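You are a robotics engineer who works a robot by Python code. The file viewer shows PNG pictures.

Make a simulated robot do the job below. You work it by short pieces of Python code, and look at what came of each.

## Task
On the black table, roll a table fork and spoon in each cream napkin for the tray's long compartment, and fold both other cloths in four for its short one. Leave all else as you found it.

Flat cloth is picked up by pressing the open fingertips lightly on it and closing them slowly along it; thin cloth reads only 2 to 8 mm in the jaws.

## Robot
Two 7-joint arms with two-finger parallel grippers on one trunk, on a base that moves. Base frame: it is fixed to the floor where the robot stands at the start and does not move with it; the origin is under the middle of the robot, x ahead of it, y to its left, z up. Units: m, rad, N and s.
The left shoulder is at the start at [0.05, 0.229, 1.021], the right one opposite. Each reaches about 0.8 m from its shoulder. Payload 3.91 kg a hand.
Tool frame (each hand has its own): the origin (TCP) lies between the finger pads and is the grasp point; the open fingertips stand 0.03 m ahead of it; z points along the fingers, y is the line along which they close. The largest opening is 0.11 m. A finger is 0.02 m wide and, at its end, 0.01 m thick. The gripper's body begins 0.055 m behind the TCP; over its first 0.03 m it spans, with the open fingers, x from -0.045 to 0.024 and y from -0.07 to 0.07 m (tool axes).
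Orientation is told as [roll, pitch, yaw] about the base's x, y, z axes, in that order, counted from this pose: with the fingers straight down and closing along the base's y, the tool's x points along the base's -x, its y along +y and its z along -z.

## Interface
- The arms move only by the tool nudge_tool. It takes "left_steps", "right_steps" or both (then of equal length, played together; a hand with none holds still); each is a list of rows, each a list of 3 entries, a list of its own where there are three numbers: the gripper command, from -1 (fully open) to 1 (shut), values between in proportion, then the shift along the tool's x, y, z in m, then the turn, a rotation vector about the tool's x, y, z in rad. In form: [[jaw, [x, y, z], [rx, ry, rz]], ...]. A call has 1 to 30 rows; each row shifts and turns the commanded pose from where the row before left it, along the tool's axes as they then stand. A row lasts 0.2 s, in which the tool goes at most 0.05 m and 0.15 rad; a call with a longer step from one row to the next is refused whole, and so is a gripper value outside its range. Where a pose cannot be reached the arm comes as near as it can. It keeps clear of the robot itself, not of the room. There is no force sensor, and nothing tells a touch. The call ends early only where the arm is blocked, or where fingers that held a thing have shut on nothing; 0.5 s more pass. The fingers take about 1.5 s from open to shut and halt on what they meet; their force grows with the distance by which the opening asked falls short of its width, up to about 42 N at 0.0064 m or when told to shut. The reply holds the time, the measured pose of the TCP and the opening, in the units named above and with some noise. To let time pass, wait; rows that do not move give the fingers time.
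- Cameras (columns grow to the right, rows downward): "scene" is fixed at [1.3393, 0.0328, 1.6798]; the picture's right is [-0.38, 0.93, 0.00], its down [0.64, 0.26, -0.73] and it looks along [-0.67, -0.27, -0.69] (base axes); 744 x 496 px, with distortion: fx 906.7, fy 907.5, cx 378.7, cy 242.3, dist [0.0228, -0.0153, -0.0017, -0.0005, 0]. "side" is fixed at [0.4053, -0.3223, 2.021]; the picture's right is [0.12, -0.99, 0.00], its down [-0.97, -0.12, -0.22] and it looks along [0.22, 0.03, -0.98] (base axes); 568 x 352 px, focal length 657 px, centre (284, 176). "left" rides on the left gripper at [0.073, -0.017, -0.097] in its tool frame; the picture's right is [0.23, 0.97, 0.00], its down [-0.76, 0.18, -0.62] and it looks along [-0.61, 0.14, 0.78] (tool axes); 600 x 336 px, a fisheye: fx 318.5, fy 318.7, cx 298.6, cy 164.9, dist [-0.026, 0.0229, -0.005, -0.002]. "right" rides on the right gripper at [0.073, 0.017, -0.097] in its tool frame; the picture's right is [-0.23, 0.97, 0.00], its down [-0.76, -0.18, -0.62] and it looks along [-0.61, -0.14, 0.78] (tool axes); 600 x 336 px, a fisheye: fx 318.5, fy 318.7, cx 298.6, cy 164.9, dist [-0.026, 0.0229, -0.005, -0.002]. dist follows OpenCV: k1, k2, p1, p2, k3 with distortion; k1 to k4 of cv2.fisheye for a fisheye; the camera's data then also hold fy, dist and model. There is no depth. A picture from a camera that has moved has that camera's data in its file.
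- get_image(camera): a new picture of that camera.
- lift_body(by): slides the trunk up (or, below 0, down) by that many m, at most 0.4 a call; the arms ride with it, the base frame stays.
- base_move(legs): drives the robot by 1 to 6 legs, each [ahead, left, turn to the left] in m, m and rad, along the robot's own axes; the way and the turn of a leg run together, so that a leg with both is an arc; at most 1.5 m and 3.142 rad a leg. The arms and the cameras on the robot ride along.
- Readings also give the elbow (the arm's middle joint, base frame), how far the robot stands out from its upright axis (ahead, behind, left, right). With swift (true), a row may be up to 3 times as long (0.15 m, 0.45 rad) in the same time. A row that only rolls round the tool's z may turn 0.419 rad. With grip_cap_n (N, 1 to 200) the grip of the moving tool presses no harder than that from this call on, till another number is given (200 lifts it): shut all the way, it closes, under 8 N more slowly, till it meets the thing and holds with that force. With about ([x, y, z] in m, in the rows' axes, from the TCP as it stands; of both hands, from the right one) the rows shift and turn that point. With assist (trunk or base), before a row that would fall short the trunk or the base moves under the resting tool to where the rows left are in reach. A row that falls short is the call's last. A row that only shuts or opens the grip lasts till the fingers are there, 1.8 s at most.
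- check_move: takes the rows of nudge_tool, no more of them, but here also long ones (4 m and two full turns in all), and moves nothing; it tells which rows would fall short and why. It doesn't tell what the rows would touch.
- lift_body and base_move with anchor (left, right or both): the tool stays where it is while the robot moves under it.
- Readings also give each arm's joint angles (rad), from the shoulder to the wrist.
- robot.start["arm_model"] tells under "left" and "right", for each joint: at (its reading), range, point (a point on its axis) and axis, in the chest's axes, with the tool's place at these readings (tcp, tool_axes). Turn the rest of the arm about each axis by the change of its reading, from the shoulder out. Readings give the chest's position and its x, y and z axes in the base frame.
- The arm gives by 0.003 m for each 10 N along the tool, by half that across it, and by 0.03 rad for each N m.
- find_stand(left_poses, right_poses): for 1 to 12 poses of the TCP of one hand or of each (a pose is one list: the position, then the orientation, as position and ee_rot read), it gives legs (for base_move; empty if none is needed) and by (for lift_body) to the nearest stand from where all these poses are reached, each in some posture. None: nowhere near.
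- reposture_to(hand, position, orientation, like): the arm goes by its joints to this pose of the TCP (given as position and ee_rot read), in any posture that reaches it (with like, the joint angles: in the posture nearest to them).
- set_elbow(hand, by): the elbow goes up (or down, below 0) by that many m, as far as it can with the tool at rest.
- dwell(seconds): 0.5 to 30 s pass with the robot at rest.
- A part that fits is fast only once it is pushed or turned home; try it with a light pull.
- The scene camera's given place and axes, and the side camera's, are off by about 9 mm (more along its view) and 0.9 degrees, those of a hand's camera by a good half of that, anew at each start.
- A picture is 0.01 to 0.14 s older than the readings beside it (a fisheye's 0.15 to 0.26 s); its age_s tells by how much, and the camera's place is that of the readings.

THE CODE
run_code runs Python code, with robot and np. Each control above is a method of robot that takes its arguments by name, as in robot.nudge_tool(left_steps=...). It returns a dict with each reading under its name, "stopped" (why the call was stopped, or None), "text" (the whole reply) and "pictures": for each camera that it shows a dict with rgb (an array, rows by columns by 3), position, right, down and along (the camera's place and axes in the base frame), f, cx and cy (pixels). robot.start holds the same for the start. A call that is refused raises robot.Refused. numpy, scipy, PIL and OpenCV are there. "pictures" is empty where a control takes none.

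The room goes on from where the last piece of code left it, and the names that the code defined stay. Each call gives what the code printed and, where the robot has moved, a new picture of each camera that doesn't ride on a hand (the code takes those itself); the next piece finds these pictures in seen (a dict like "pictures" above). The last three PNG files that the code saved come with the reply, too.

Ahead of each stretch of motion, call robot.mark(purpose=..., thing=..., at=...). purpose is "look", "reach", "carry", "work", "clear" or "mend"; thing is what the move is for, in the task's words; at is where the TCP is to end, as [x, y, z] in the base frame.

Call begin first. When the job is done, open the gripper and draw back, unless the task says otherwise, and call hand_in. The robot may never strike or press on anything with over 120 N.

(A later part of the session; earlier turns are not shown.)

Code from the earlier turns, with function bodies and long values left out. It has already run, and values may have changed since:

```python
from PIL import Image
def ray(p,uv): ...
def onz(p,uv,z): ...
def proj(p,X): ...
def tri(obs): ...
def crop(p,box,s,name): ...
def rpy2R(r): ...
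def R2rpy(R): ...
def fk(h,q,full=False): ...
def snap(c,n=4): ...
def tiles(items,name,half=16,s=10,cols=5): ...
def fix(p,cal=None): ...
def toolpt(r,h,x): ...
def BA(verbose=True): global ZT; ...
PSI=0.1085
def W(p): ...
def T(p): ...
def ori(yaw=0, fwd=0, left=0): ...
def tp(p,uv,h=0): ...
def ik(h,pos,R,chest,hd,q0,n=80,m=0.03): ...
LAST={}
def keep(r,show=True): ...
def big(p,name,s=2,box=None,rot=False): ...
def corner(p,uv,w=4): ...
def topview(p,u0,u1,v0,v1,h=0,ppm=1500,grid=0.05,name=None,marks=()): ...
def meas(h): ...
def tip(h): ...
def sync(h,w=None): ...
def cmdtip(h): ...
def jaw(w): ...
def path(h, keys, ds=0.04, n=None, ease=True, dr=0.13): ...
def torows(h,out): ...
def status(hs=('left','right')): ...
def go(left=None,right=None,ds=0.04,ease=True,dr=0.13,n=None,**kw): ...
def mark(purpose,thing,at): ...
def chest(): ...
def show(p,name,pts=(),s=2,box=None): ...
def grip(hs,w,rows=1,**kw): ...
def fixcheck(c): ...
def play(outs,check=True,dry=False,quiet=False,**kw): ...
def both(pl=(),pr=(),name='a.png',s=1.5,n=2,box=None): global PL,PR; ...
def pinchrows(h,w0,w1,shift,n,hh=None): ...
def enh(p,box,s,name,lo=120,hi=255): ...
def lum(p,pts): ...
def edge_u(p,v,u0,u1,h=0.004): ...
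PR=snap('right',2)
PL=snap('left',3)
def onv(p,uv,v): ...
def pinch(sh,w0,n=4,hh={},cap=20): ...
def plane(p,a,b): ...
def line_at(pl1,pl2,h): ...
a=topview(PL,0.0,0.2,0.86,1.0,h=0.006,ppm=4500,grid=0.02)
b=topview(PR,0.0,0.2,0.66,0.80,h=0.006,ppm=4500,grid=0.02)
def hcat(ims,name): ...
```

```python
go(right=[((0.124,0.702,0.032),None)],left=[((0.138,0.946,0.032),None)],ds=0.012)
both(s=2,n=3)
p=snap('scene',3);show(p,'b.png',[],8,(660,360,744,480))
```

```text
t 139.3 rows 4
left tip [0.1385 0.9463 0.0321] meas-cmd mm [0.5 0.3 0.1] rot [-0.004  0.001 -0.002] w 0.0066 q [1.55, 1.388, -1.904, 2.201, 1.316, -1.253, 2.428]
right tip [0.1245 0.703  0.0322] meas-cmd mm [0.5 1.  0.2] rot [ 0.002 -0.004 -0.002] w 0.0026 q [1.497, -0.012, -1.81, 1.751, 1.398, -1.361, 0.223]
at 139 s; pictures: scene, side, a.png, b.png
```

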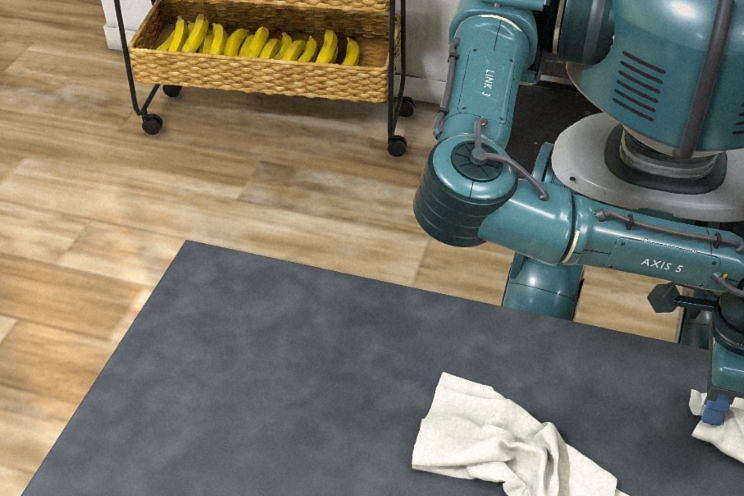

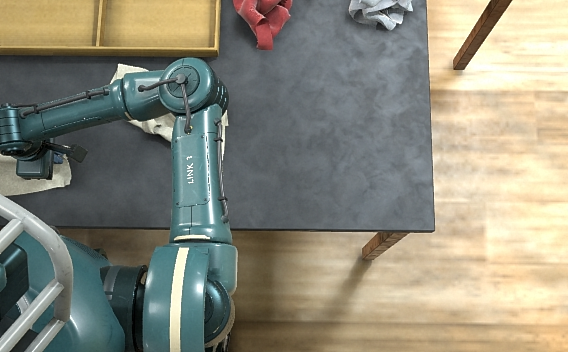

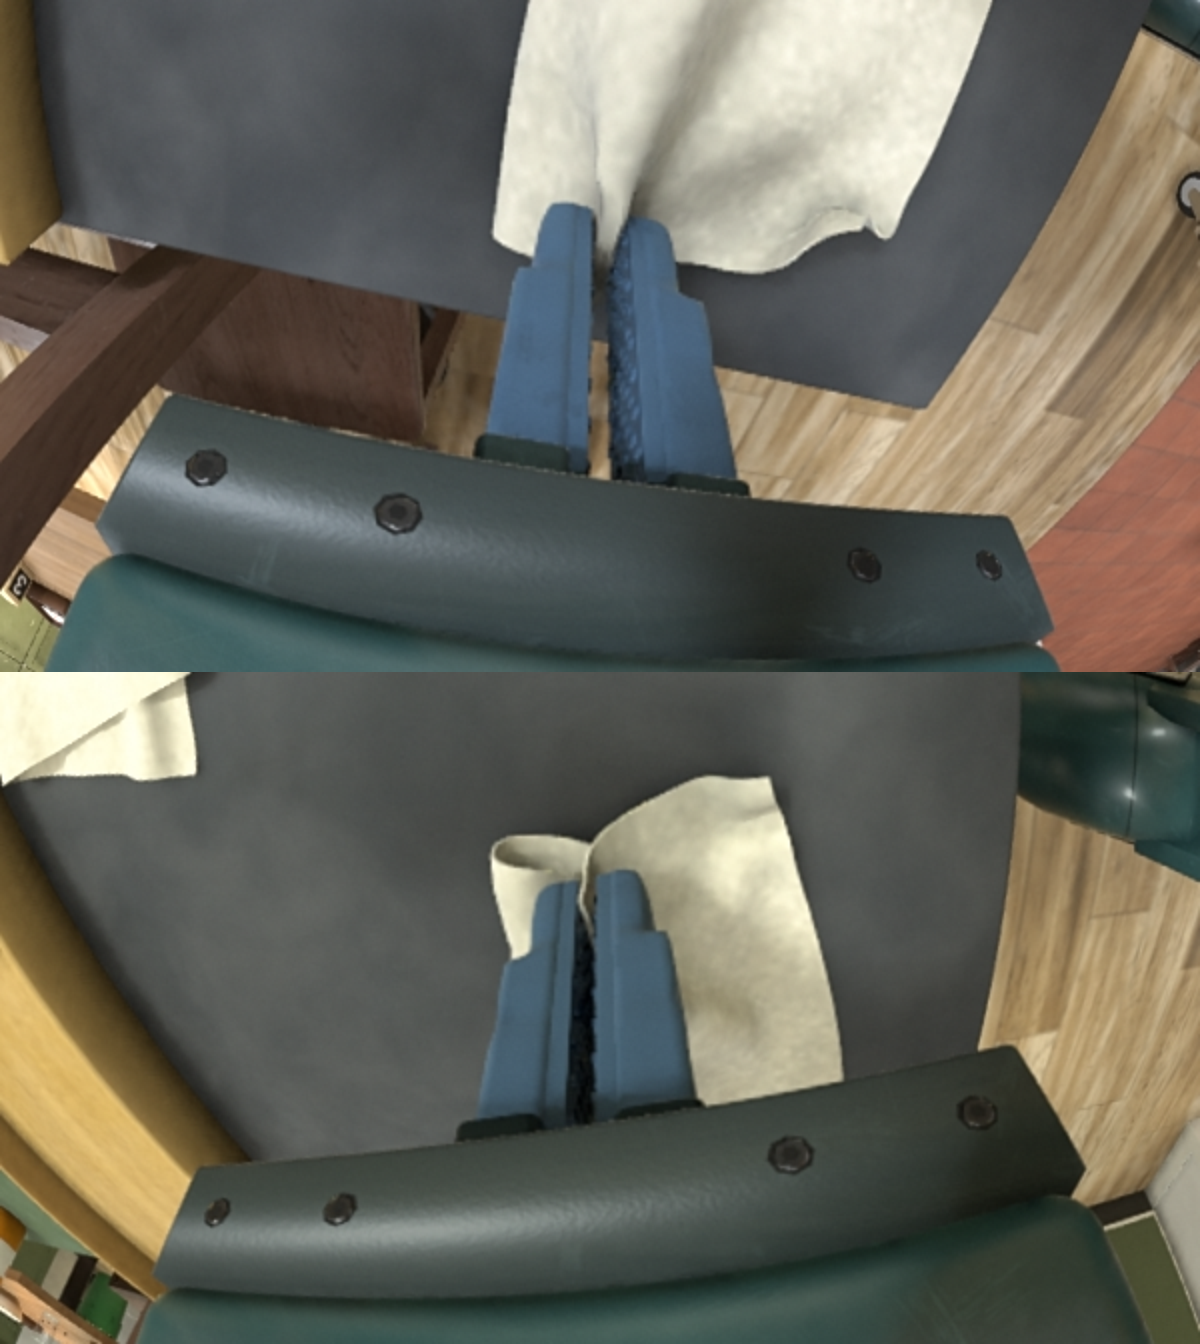

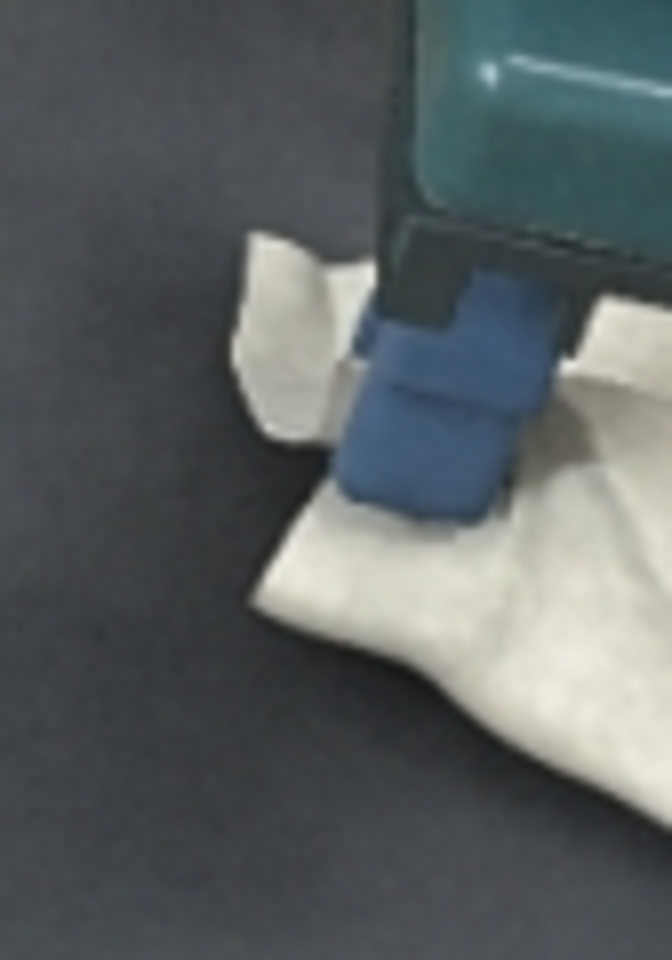

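```python
X,e=tri([(fix(p),(691.5,435)),(fix(PR),(246,91))]);print(T(X),e)
X,e=tri([(fix(p),(691.2,389.5)),(fix(PR),(385,53))]);print('tail corner',T(X),e)
enh(PR,(230,50,350,150),9,'a.png',30,230)
```

```text
[0.1488 0.6876 0.0194] [0.0011, 0.0011]
tail corner [0.0778 0.6855 0.0102] [0.0002, 0.0002]
at 139 s; pictures: a.png
```

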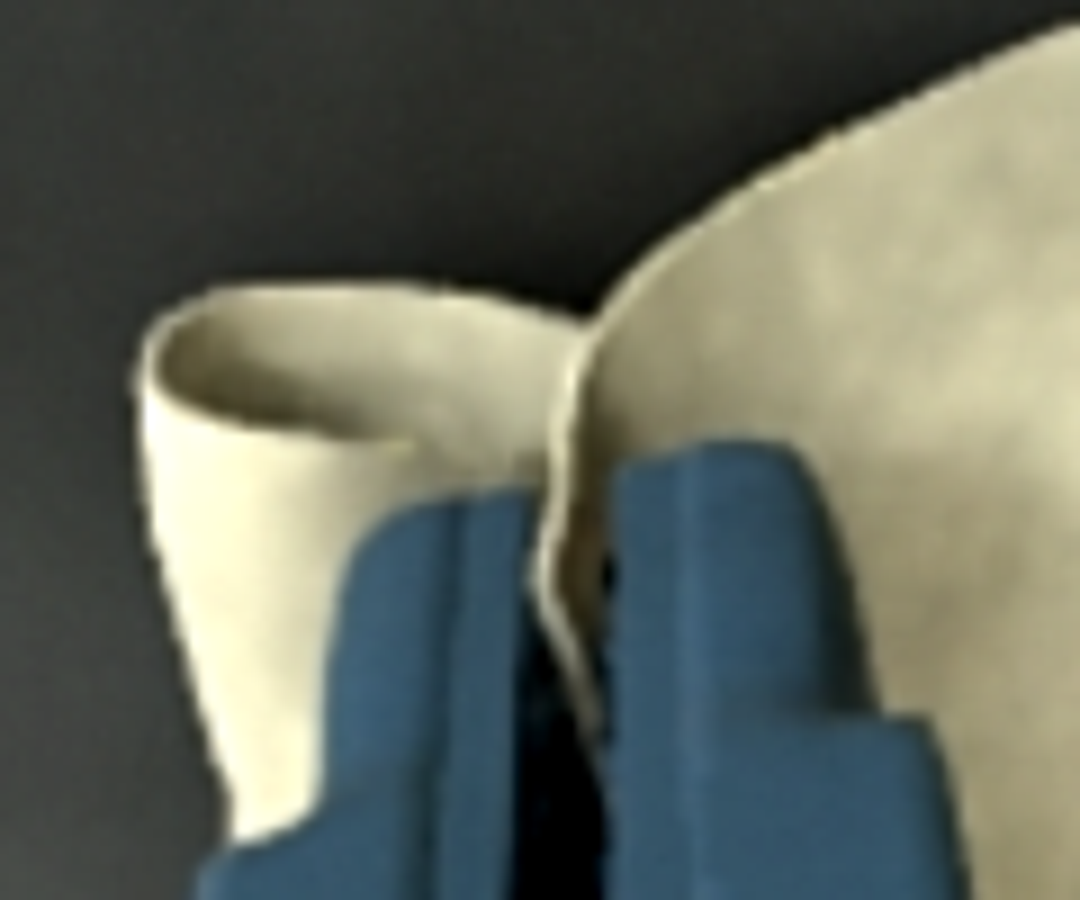

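```python
go(right=[((0.135,0.702,0.057),None)],left=[((0.147,0.946,0.057),None)],ds=0.012)
both(s=2,n=3)
p=snap('scene',3);show(p,'b.png',[],8,(660,360,744,480))
```

```text
t 140.6 rows 4
left tip [0.1471 0.9464 0.0567] meas-cmd mm [ 0.1  0.4 -0.3] rot [-0.005  0.001 -0.004] w 0.0066 q [1.592, 1.388, -1.854, 2.196, 1.382, -1.319, 2.405]
right tip [0.1357 0.7027 0.0577] meas-cmd mm [0.7 0.7 0.7] rot [ 0.002 -0.004 -0.004] w 0.0026 q [1.536, 0.002, -1.761, 1.742, 1.447, -1.398, 0.187]
at 141 s; pictures: scene, side, a.png, b.png
```

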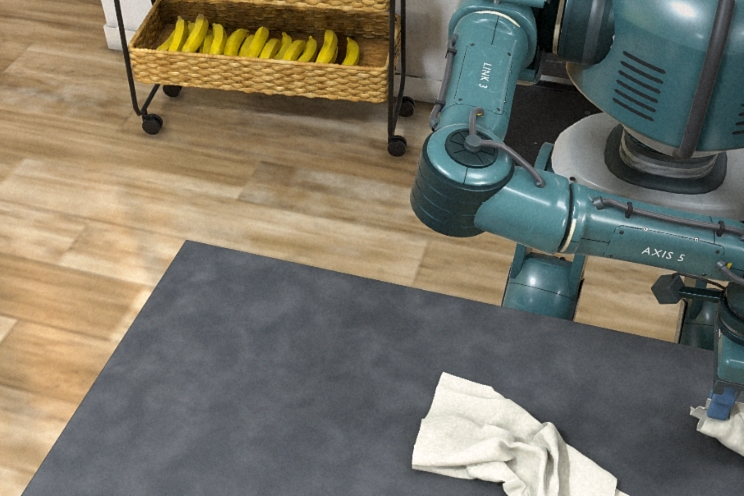

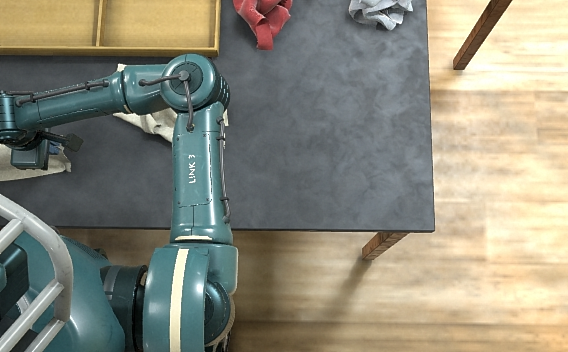

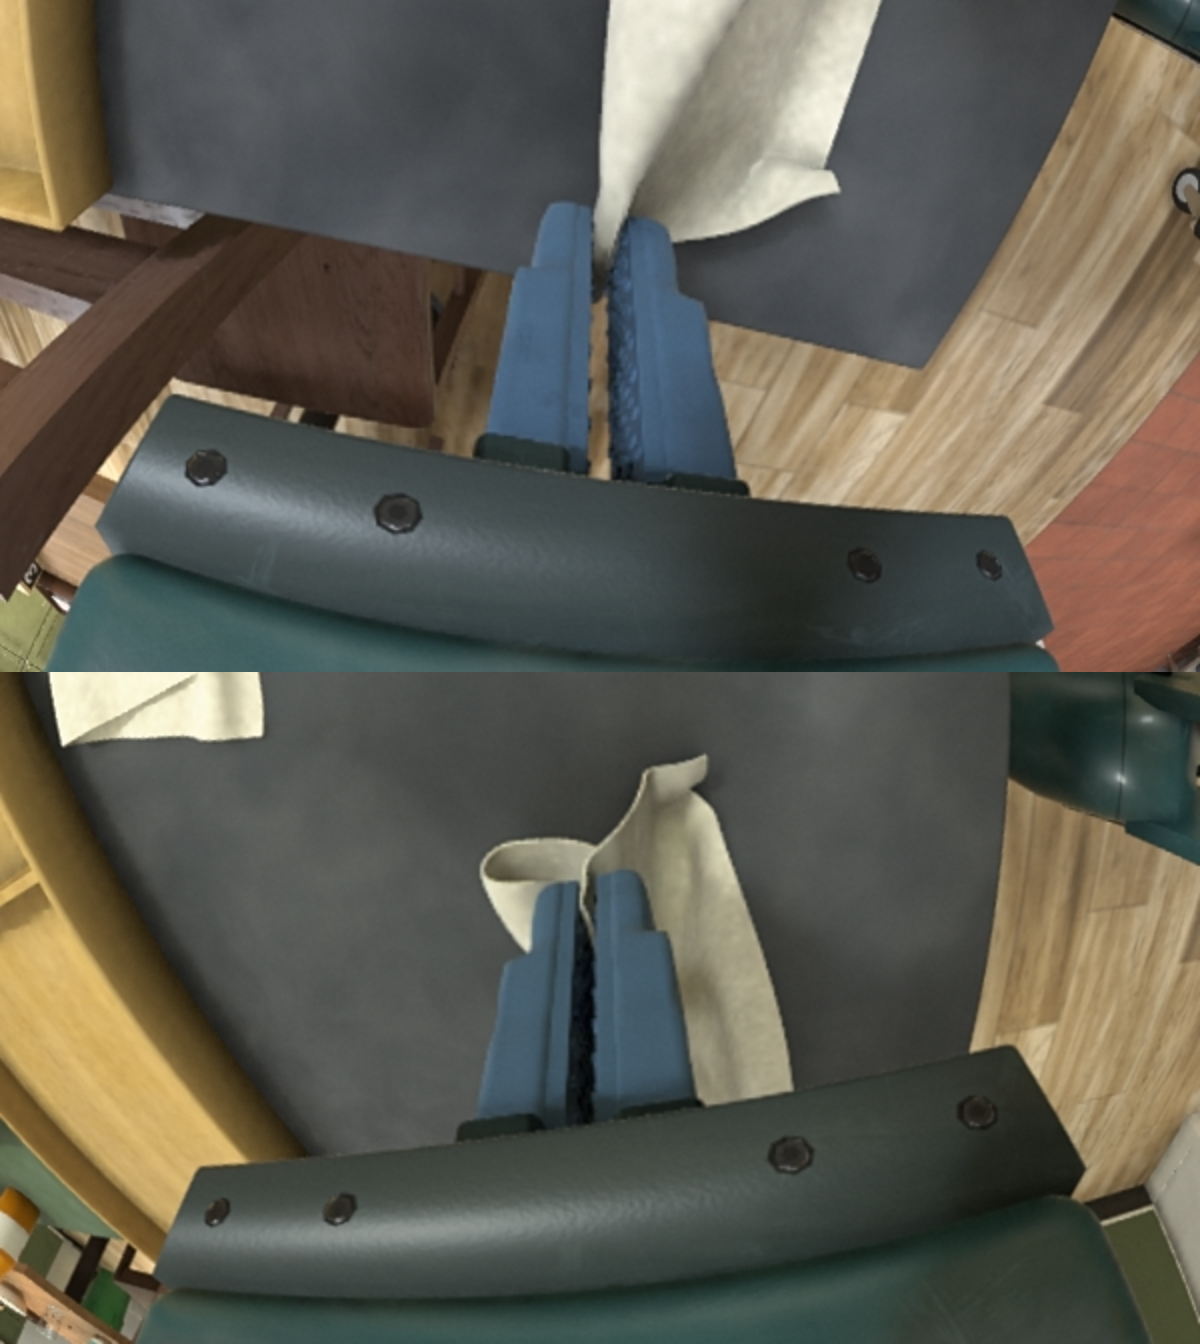

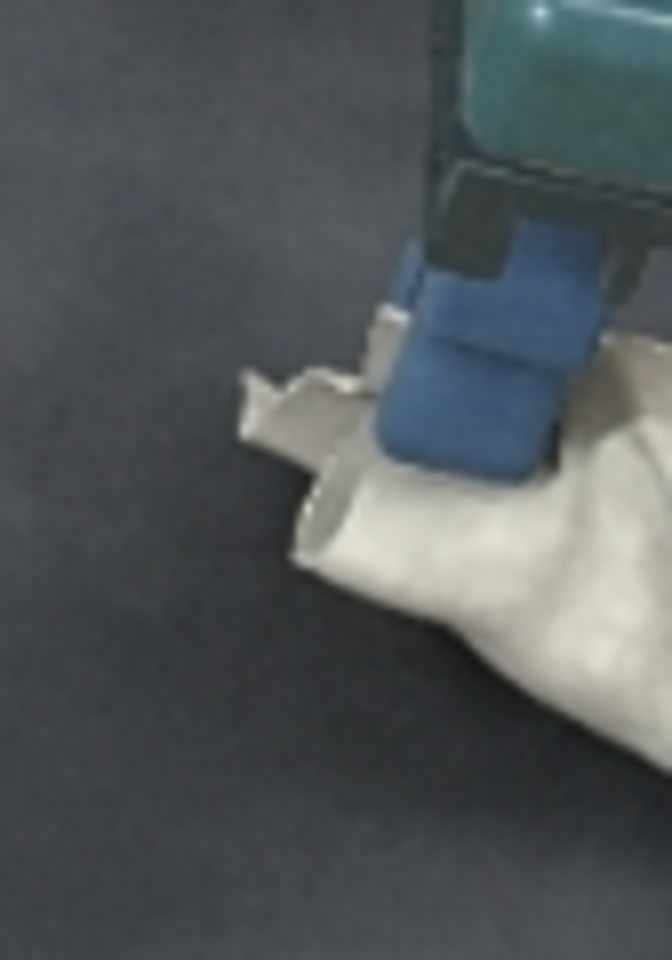

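```python
mark('carry','napkin roll',(0.425,0.70,0.018))
go(right=[((0.16,0.701,0.11),ori(90,5)),((0.25,0.70,0.14),ori(90,12,4))],left=[((0.168,0.945,0.11),ori(90,5)),((0.253,0.944,0.14),ori(90,12))],ds=0.025)
both(s=2,n=3)
p=snap('scene',3);show(p,'b.png',[],8,(640,360,744,490))
```

```text
t 143.0 rows 8
left tip [0.2533 0.9436 0.1398] meas-cmd mm [ 0.3 -0.4 -0.2] rot [-0.002 -0.002 -0.002] w 0.0066 q [1.714, 1.216, -1.714, 1.96, 1.471, -1.389, 2.327]
right tip [0.2504 0.7006 0.1405] meas-cmd mm [0.4 0.6 0.5] rot [-0.001 -0.005 -0.004] w 0.0026 q [1.669, 0.063, -1.653, 1.546, 1.461, -1.41, -0.072]
at 144 s; pictures: scene, side, a.png, b.png
```

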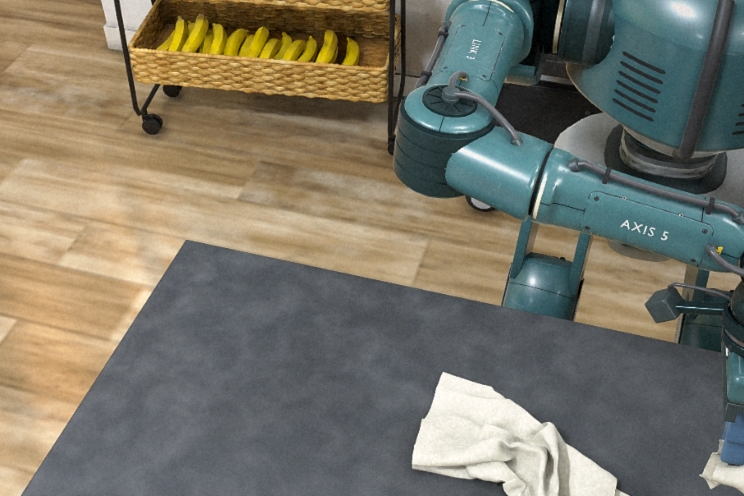

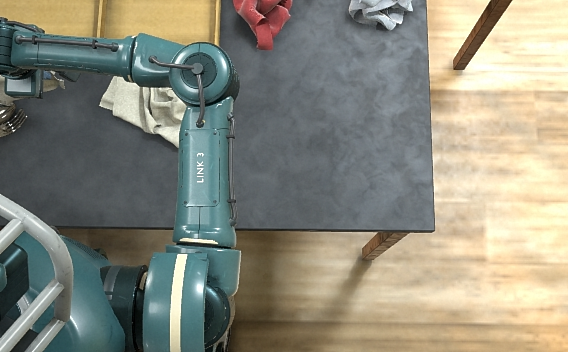

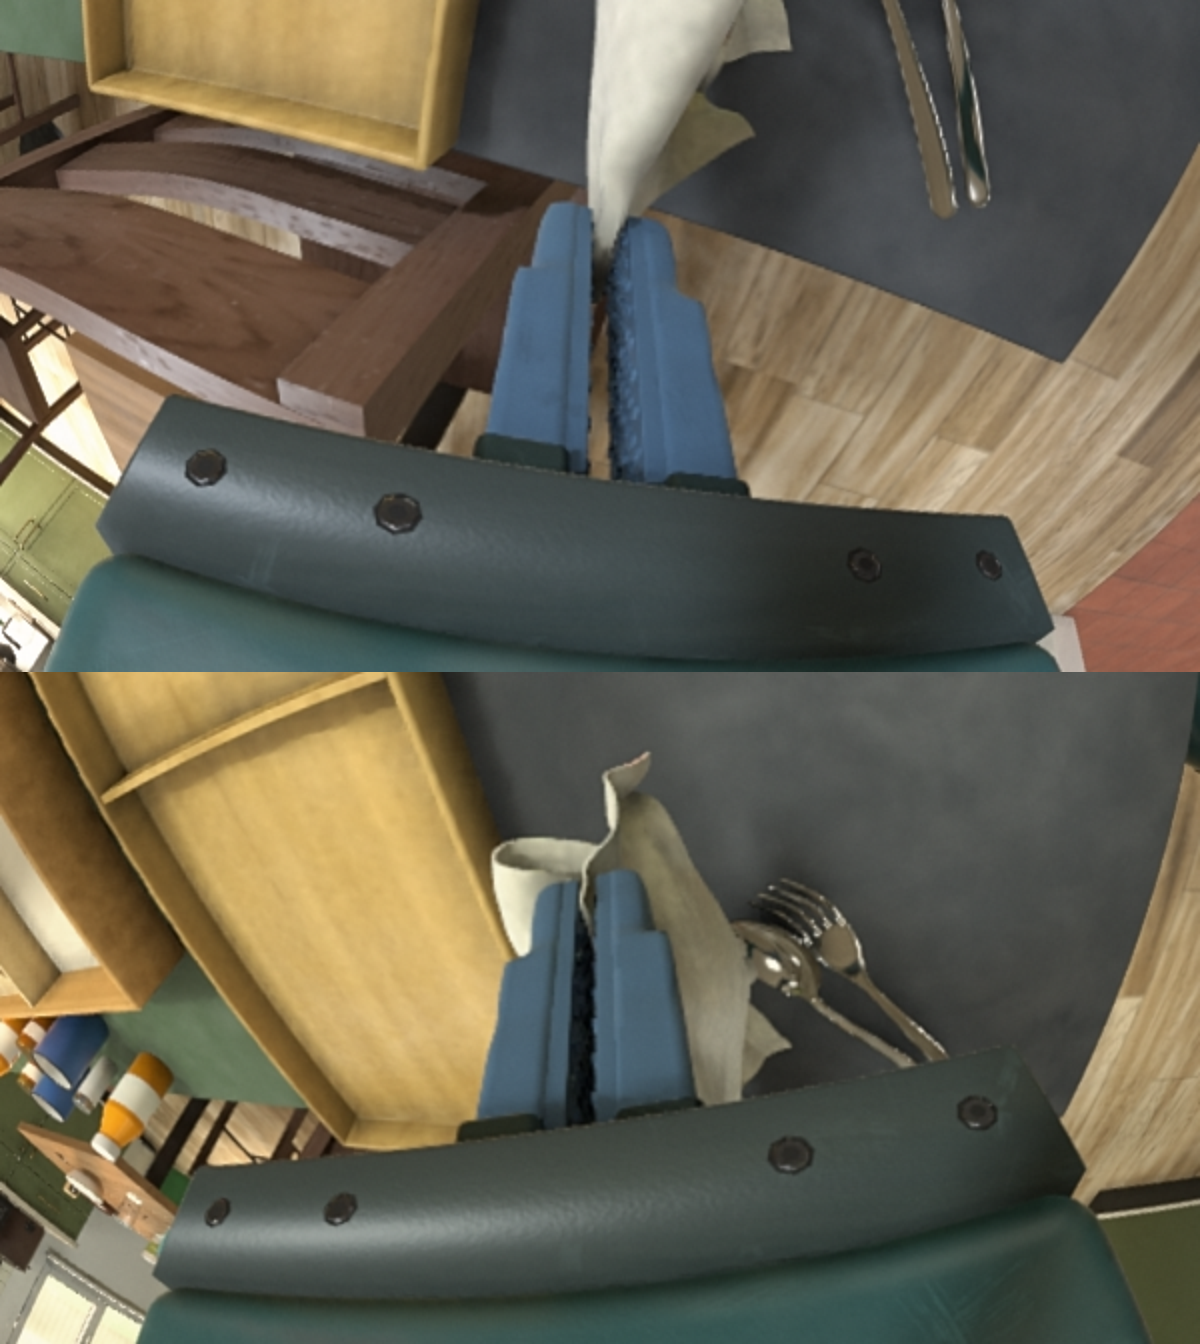

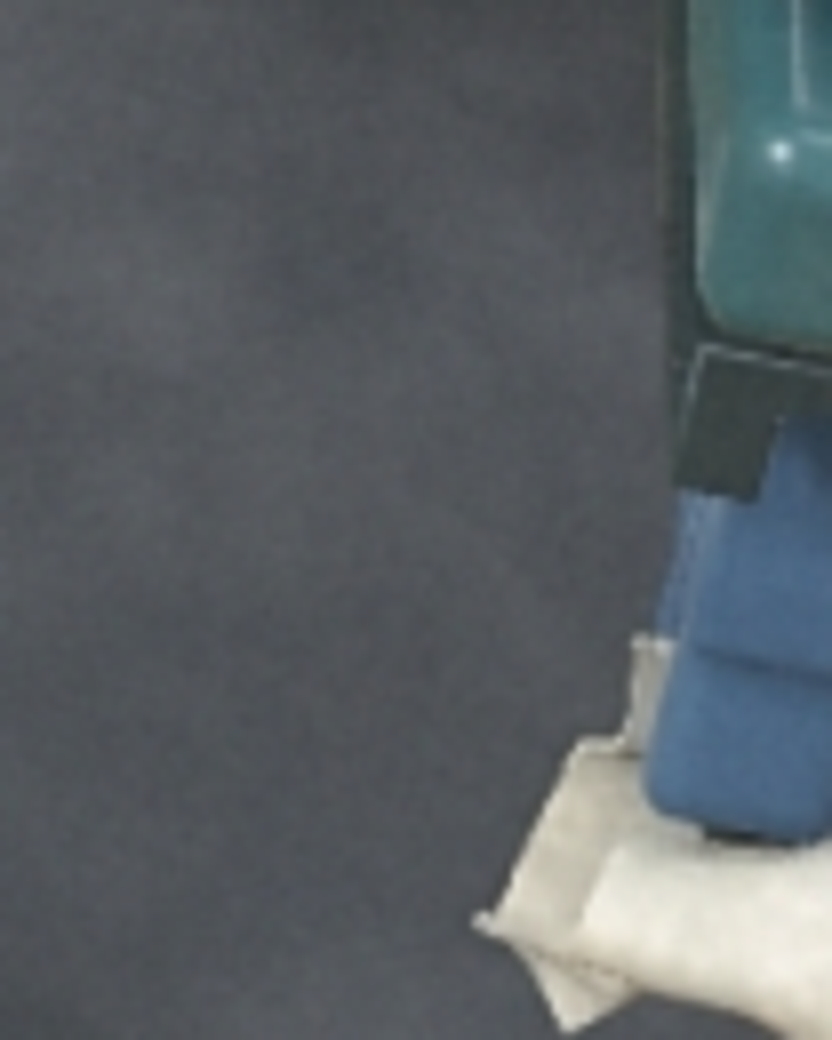

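```python
mark('mend','cream napkin',(0.12,0.70,0.02))
go(right=[((0.15,0.70,0.145),ori(90,0)),((0.075,0.70,0.125),ori(90,-8)),((0.068,0.70,0.085),ori(90,-10)),((0.09,0.70,0.045),ori(90,-8)),((0.12,0.70,0.02),ori(90,0))],
   left=[((0.15,0.944,0.145),ori(90,0)),((0.078,0.944,0.13),ori(90,-8)),((0.072,0.944,0.095),ori(90,-10)),((0.095,0.944,0.05),ori(90,-8)),((0.128,0.944,0.022),ori(90,0))],ds=0.035)
grip(['left','right'],0.022,quiet=True)
both(s=1.7)
```

```text
t 146.6 rows 10
left tip [0.1278 0.9439 0.0217] meas-cmd mm [-0.2 -0.1 -0.3] rot [-0.003  0.003 -0.002] w 0.0063 q [1.541, 1.368, -1.925, 2.189, 1.342, -1.264, 2.429]
right tip [0.1207 0.7005 0.0205] meas-cmd mm [0.7 0.5 0.5] rot [ 0.004  0.002 -0.   ] w 0.0026 q [1.489, -0.005, -1.831, 1.724, 1.447, -1.325, 0.18]
at 147 s; pictures: scene, side, a.png
```

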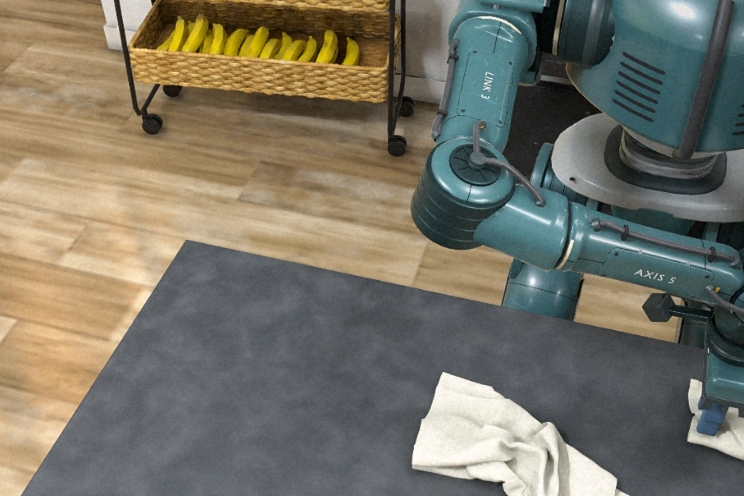

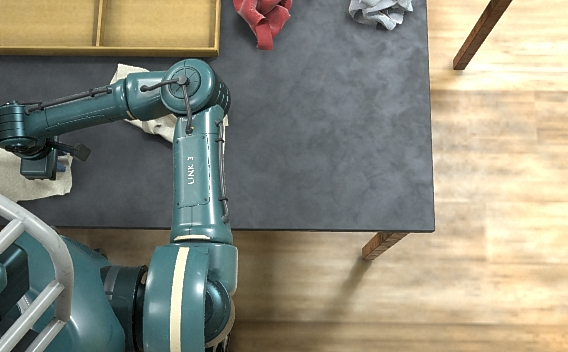

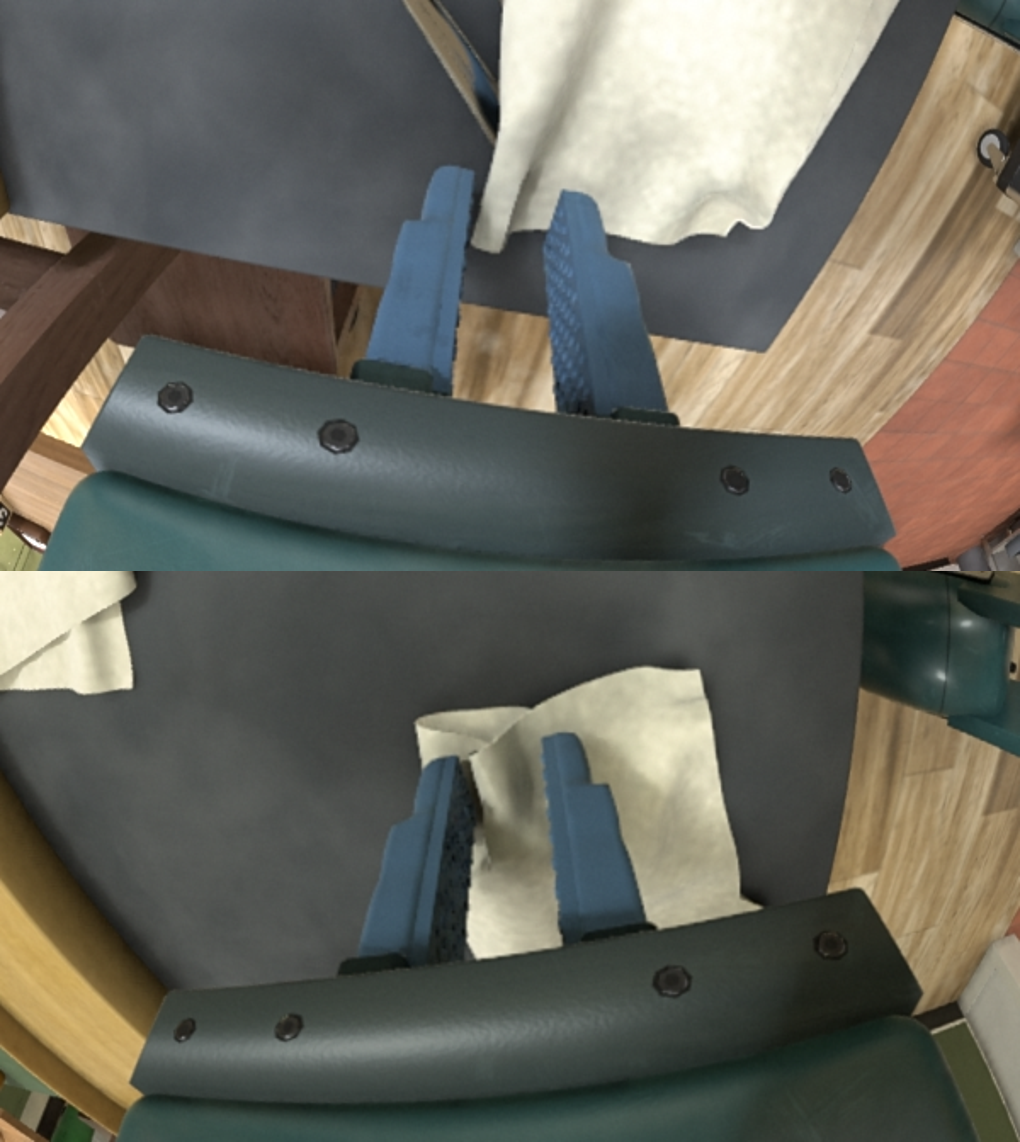

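```python
mark('mend','first cream napkin',(0.125,0.415,0.004))
go(right=[((0.12,0.695,0.055),ori(88),0.026),((0.12,0.55,0.08),ori(45)),((0.115,0.42,0.045),ori(0))],
   left=[((0.128,0.942,0.055),ori(88),0.026),((0.17,0.78,0.09),ori(45)),((0.20,0.625,0.06),ori(0))],ds=0.04)
both(s=2,n=3)
```

```text
t 150.4 rows 14
left tip [0.1989 0.6252 0.0601] meas-cmd mm [-1.1  0.2  0.1] rot [ 0.003  0.007 -0.003] w 0.0264 q [1.557, 0.283, -1.765, 1.74, 1.531, -1.382, 1.463]
right tip [0.1142 0.4207 0.0446] meas-cmd mm [-0.8  0.7 -0.4] rot [ 0.003 -0.002 -0.001] w 0.0257 q [1.527, 0.997, -1.848, 2.313, 1.335, -1.354, 1.342]
at 150 s; pictures: scene, side, a.png
```

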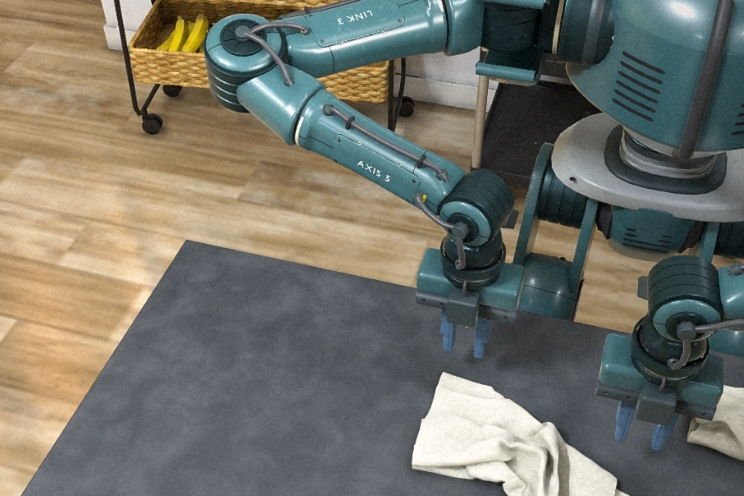

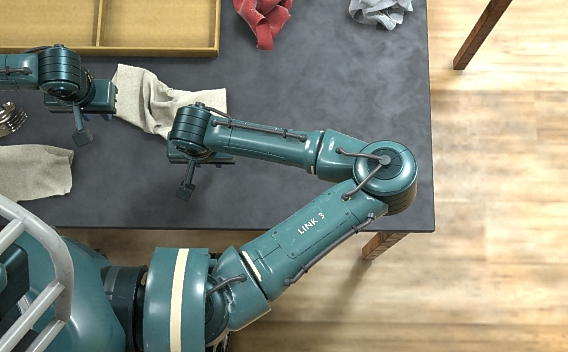

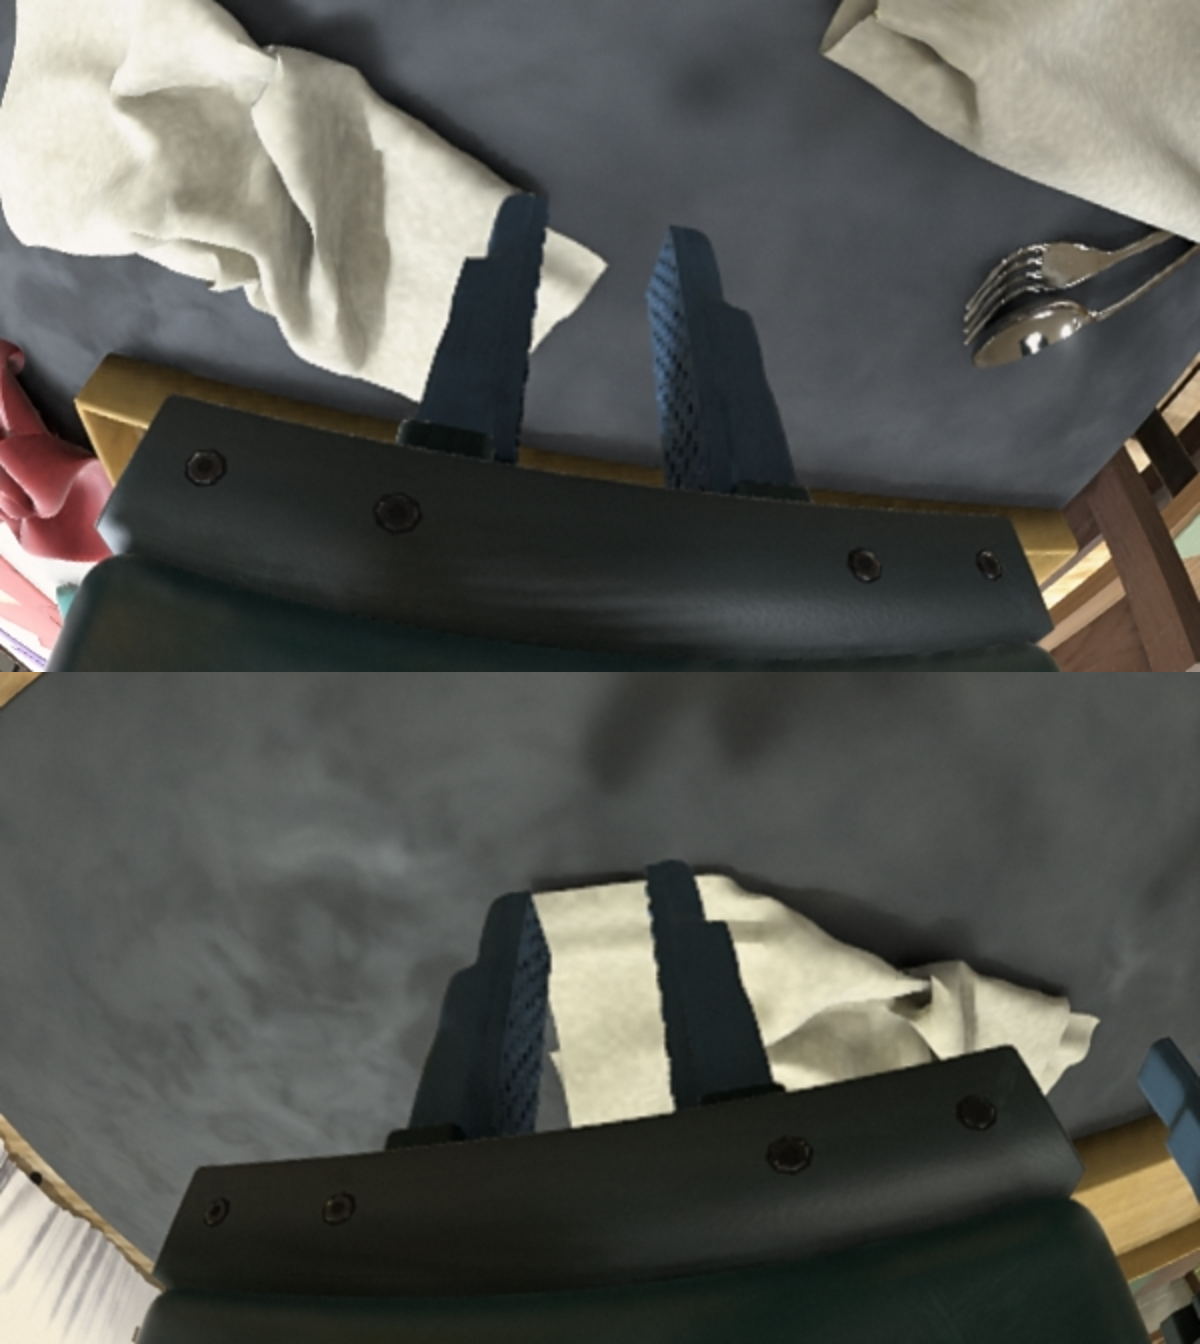

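```python
Sn=snap('scene',3);Dn=snap('side',3)
c1=corner(Sn,(617,478),3);c2=corner(PR,(534,163),2);print(c1,c2)
X,e=tri([(fix(Sn),c1),(fix(PR),c2)]);print('left corner',T(X),e)
c1=corner(Sn,(443,372),3);print('right corner',tp(Sn,c1,0.003),tp(PR,[(266,110),(322,104.5)],0.004))
hcat([topview(PL,0.12,0.28,0.50,0.66,h=0.006,ppm=4000,grid=0.02),topview(Sn,0.12,0.28,0.50,0.66,h=0.004,ppm=4000,grid=0.02)],'a.png')
```

```text
(616.6327514648438, 478.9009094238281) (534.0, 163.0)
left corner [0.2186 0.6106 0.0004] [0.0045, 0.0045]
right corner [[0.1275 0.3985 0.003 ]] [[0.1254 0.398  0.004 ]
 [0.1295 0.4318 0.004 ]]
at 150 s; pictures: a.png
```

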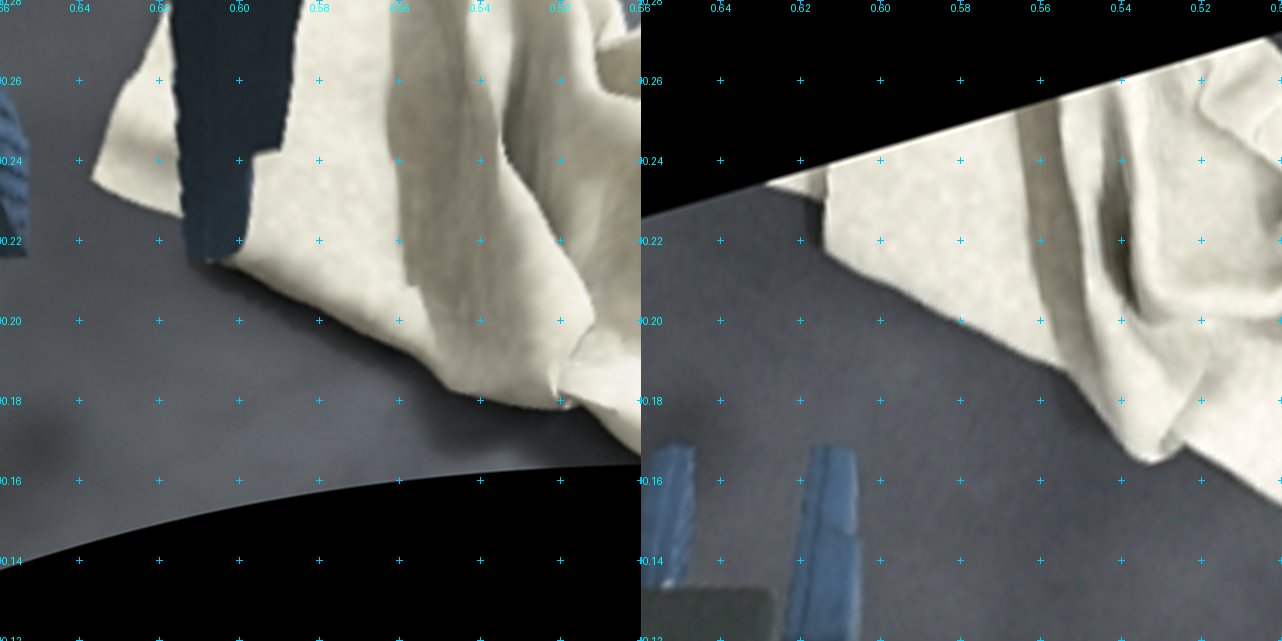

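```python
go(right=[((0.1272,0.4145,0.02),ori(-6)),((0.1272,0.4145,0.0038),ori(-6))],ds=0.014)
pinch({'right':(0.001,0.008,0)},0.026)
assert LAST['right_grip_width']>0.001
mark('mend','first cream napkin',(0.12,0.12,0.10))
go(right=[((0.127,0.40,0.02),None),((0.14,0.25,0.03),None),((0.15,0.13,0.05),None)],ds=0.03)
```

```text
t 151.7 rows 5
right tip [0.1273 0.4154 0.0051] meas-cmd mm [0.1 0.9 1.3] rot [ 0.002 -0.002 -0.001] w 0.0257 q [1.457, 0.969, -1.904, 2.217, 1.25, -1.272, 1.408]
t 152.9 rows 5
right tip [0.1284 0.423  0.0047] meas-cmd mm [0.2 0.5 0.9] rot [-0.    -0.003 -0.002] w 0.0017 q [1.454, 0.941, -1.899, 2.211, 1.25, -1.279, 1.433]
t 155.7 rows 12
right tip [0.1485 0.1303 0.0503] meas-cmd mm [-1.5  0.3  0.3] rot [-0.    -0.002 -0.002] w 0.0017 q [1.506, 1.58, -1.751, 1.817, 1.51, -1.333, 0.347]
at 156 s; pictures: scene, side
```

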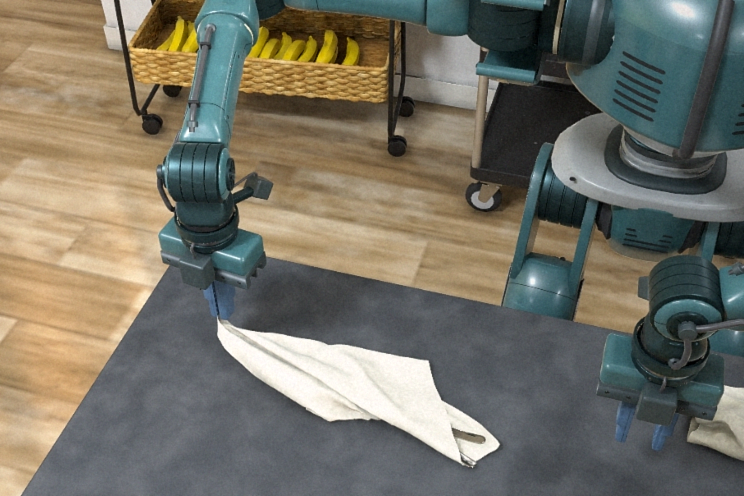

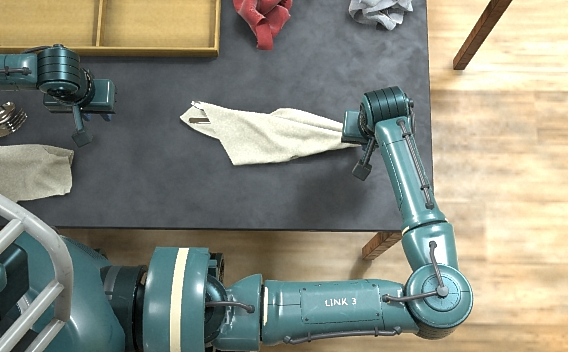

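```python
Sn=snap('scene',3);Dn=snap('side',3)
cs=corner(Sn,(429,360),3);cd=corner(Dn,(233,165),3)
X,e=tri([(fix(Sn),cs),(fix(Dn),cd)]);print(T(X),e)
topview(Dn,0.05,0.30,0.15,0.52,h=0.004,ppm=3000,name='a.png',grid=0.02)
def drive(u,v,anchor=None):
    x,y,hd=LAST['robot x, y, heading'];ch,hd2=chest()
    d=W([u,v,0])[:2]-ch[:2];c,s=np.cos(hd2),np.sin(hd2)
    kw={'anchor':anchor} if anchor else {}
    r=keep(robot.base_move(legs=[[float(c*d[0]+s*d[1]),float(-s*d[0]+c*d[1]),0.0]],**kw),False)
    print('stopped',r['stopped'],'chest',T(chest()[0]),chest()[1]-PSI)
    sync('left');sync('right');status()
mark('mend','first cream napkin',(0.12,0.37,0.004))
drive(-0.22,0.43,'right')
```

```text
[0.1202 0.378  0.0089] [0.0, 0.0]
stopped None chest [-0.2203  0.4334  0.346 ] -0.00380626417802557
left tip [0.1833 0.439  0.0602] meas-cmd mm [0. 0. 0.] rot [0. 0. 0.] w 0.0264 q [1.571, 0.281, -1.778, 1.74, 1.539, -1.368, 1.466]
right tip [0.1489 0.1337 0.05  ] meas-cmd mm [0. 0. 0.] rot [0. 0. 0.] w 0.0017 q [1.571, 1.223, -1.838, 2.105, 1.436, -1.344, 1.0]
at 160 s; pictures: scene, side, a.png
```

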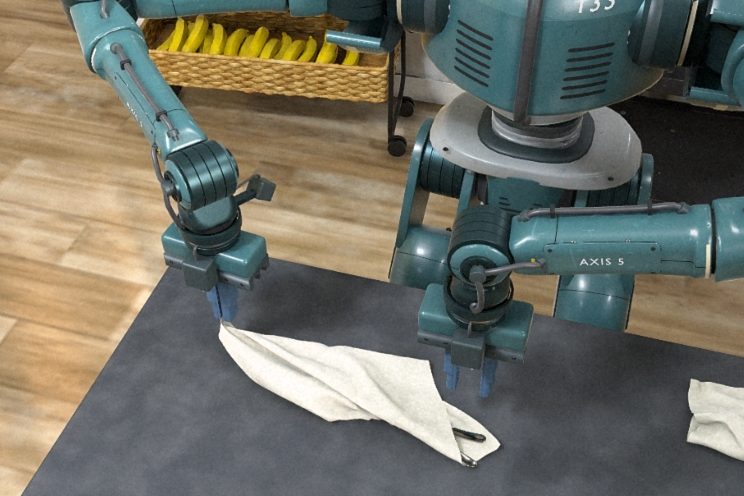

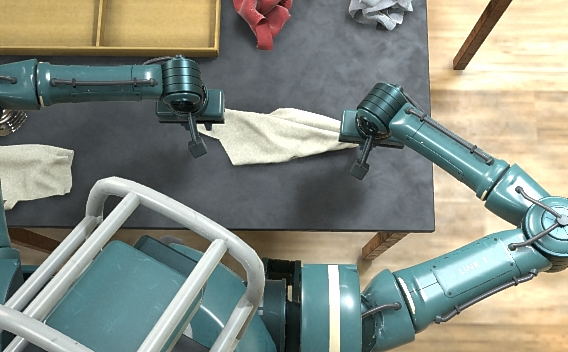

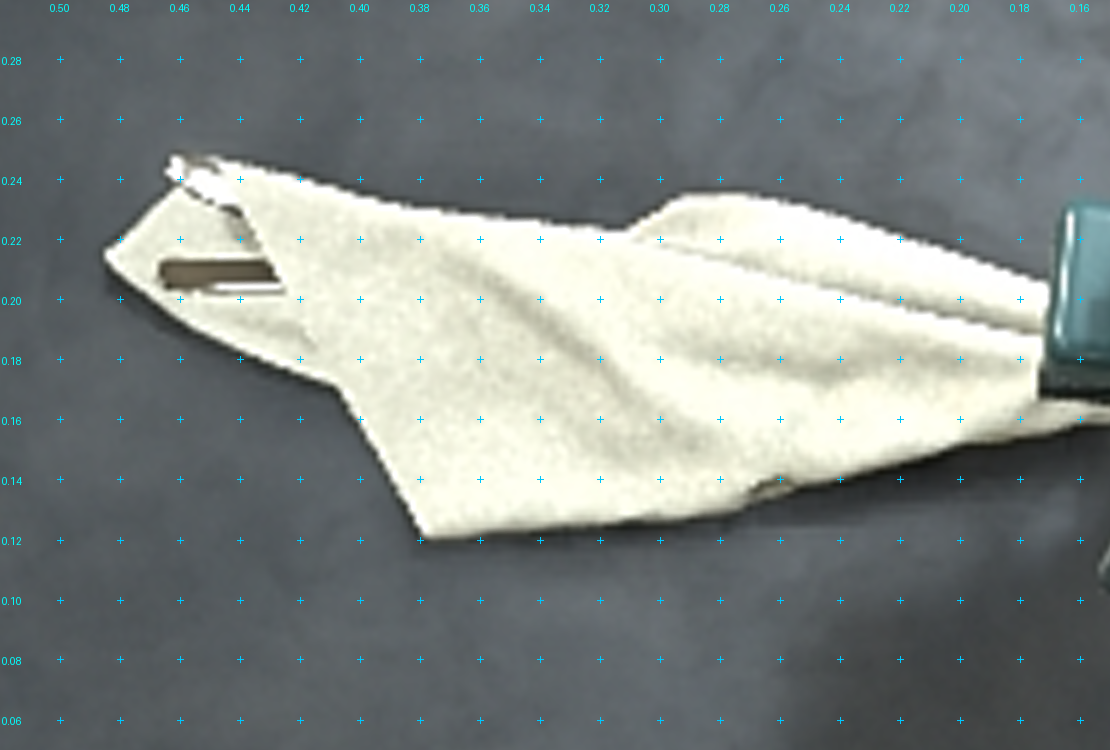

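```python
go(left=[((0.14,0.39,0.055),None),((0.11,0.364,0.03),ori(4))],ds=0.03)
PL=snap('left',4);show(PL,'a.png');PR=snap('right',4);show(PR,'b.png')
```

```text
t 161.8 rows 5
left tip [0.1097 0.3635 0.0297] meas-cmd mm [-0.3 -0.5 -0.3] rot [ 0.004  0.004 -0.002] w 0.0264 q [1.491, 0.042, -1.803, 1.754, 1.45, -1.358, 1.806]
at 162 s; pictures: scene, side, a.png, b.png
```

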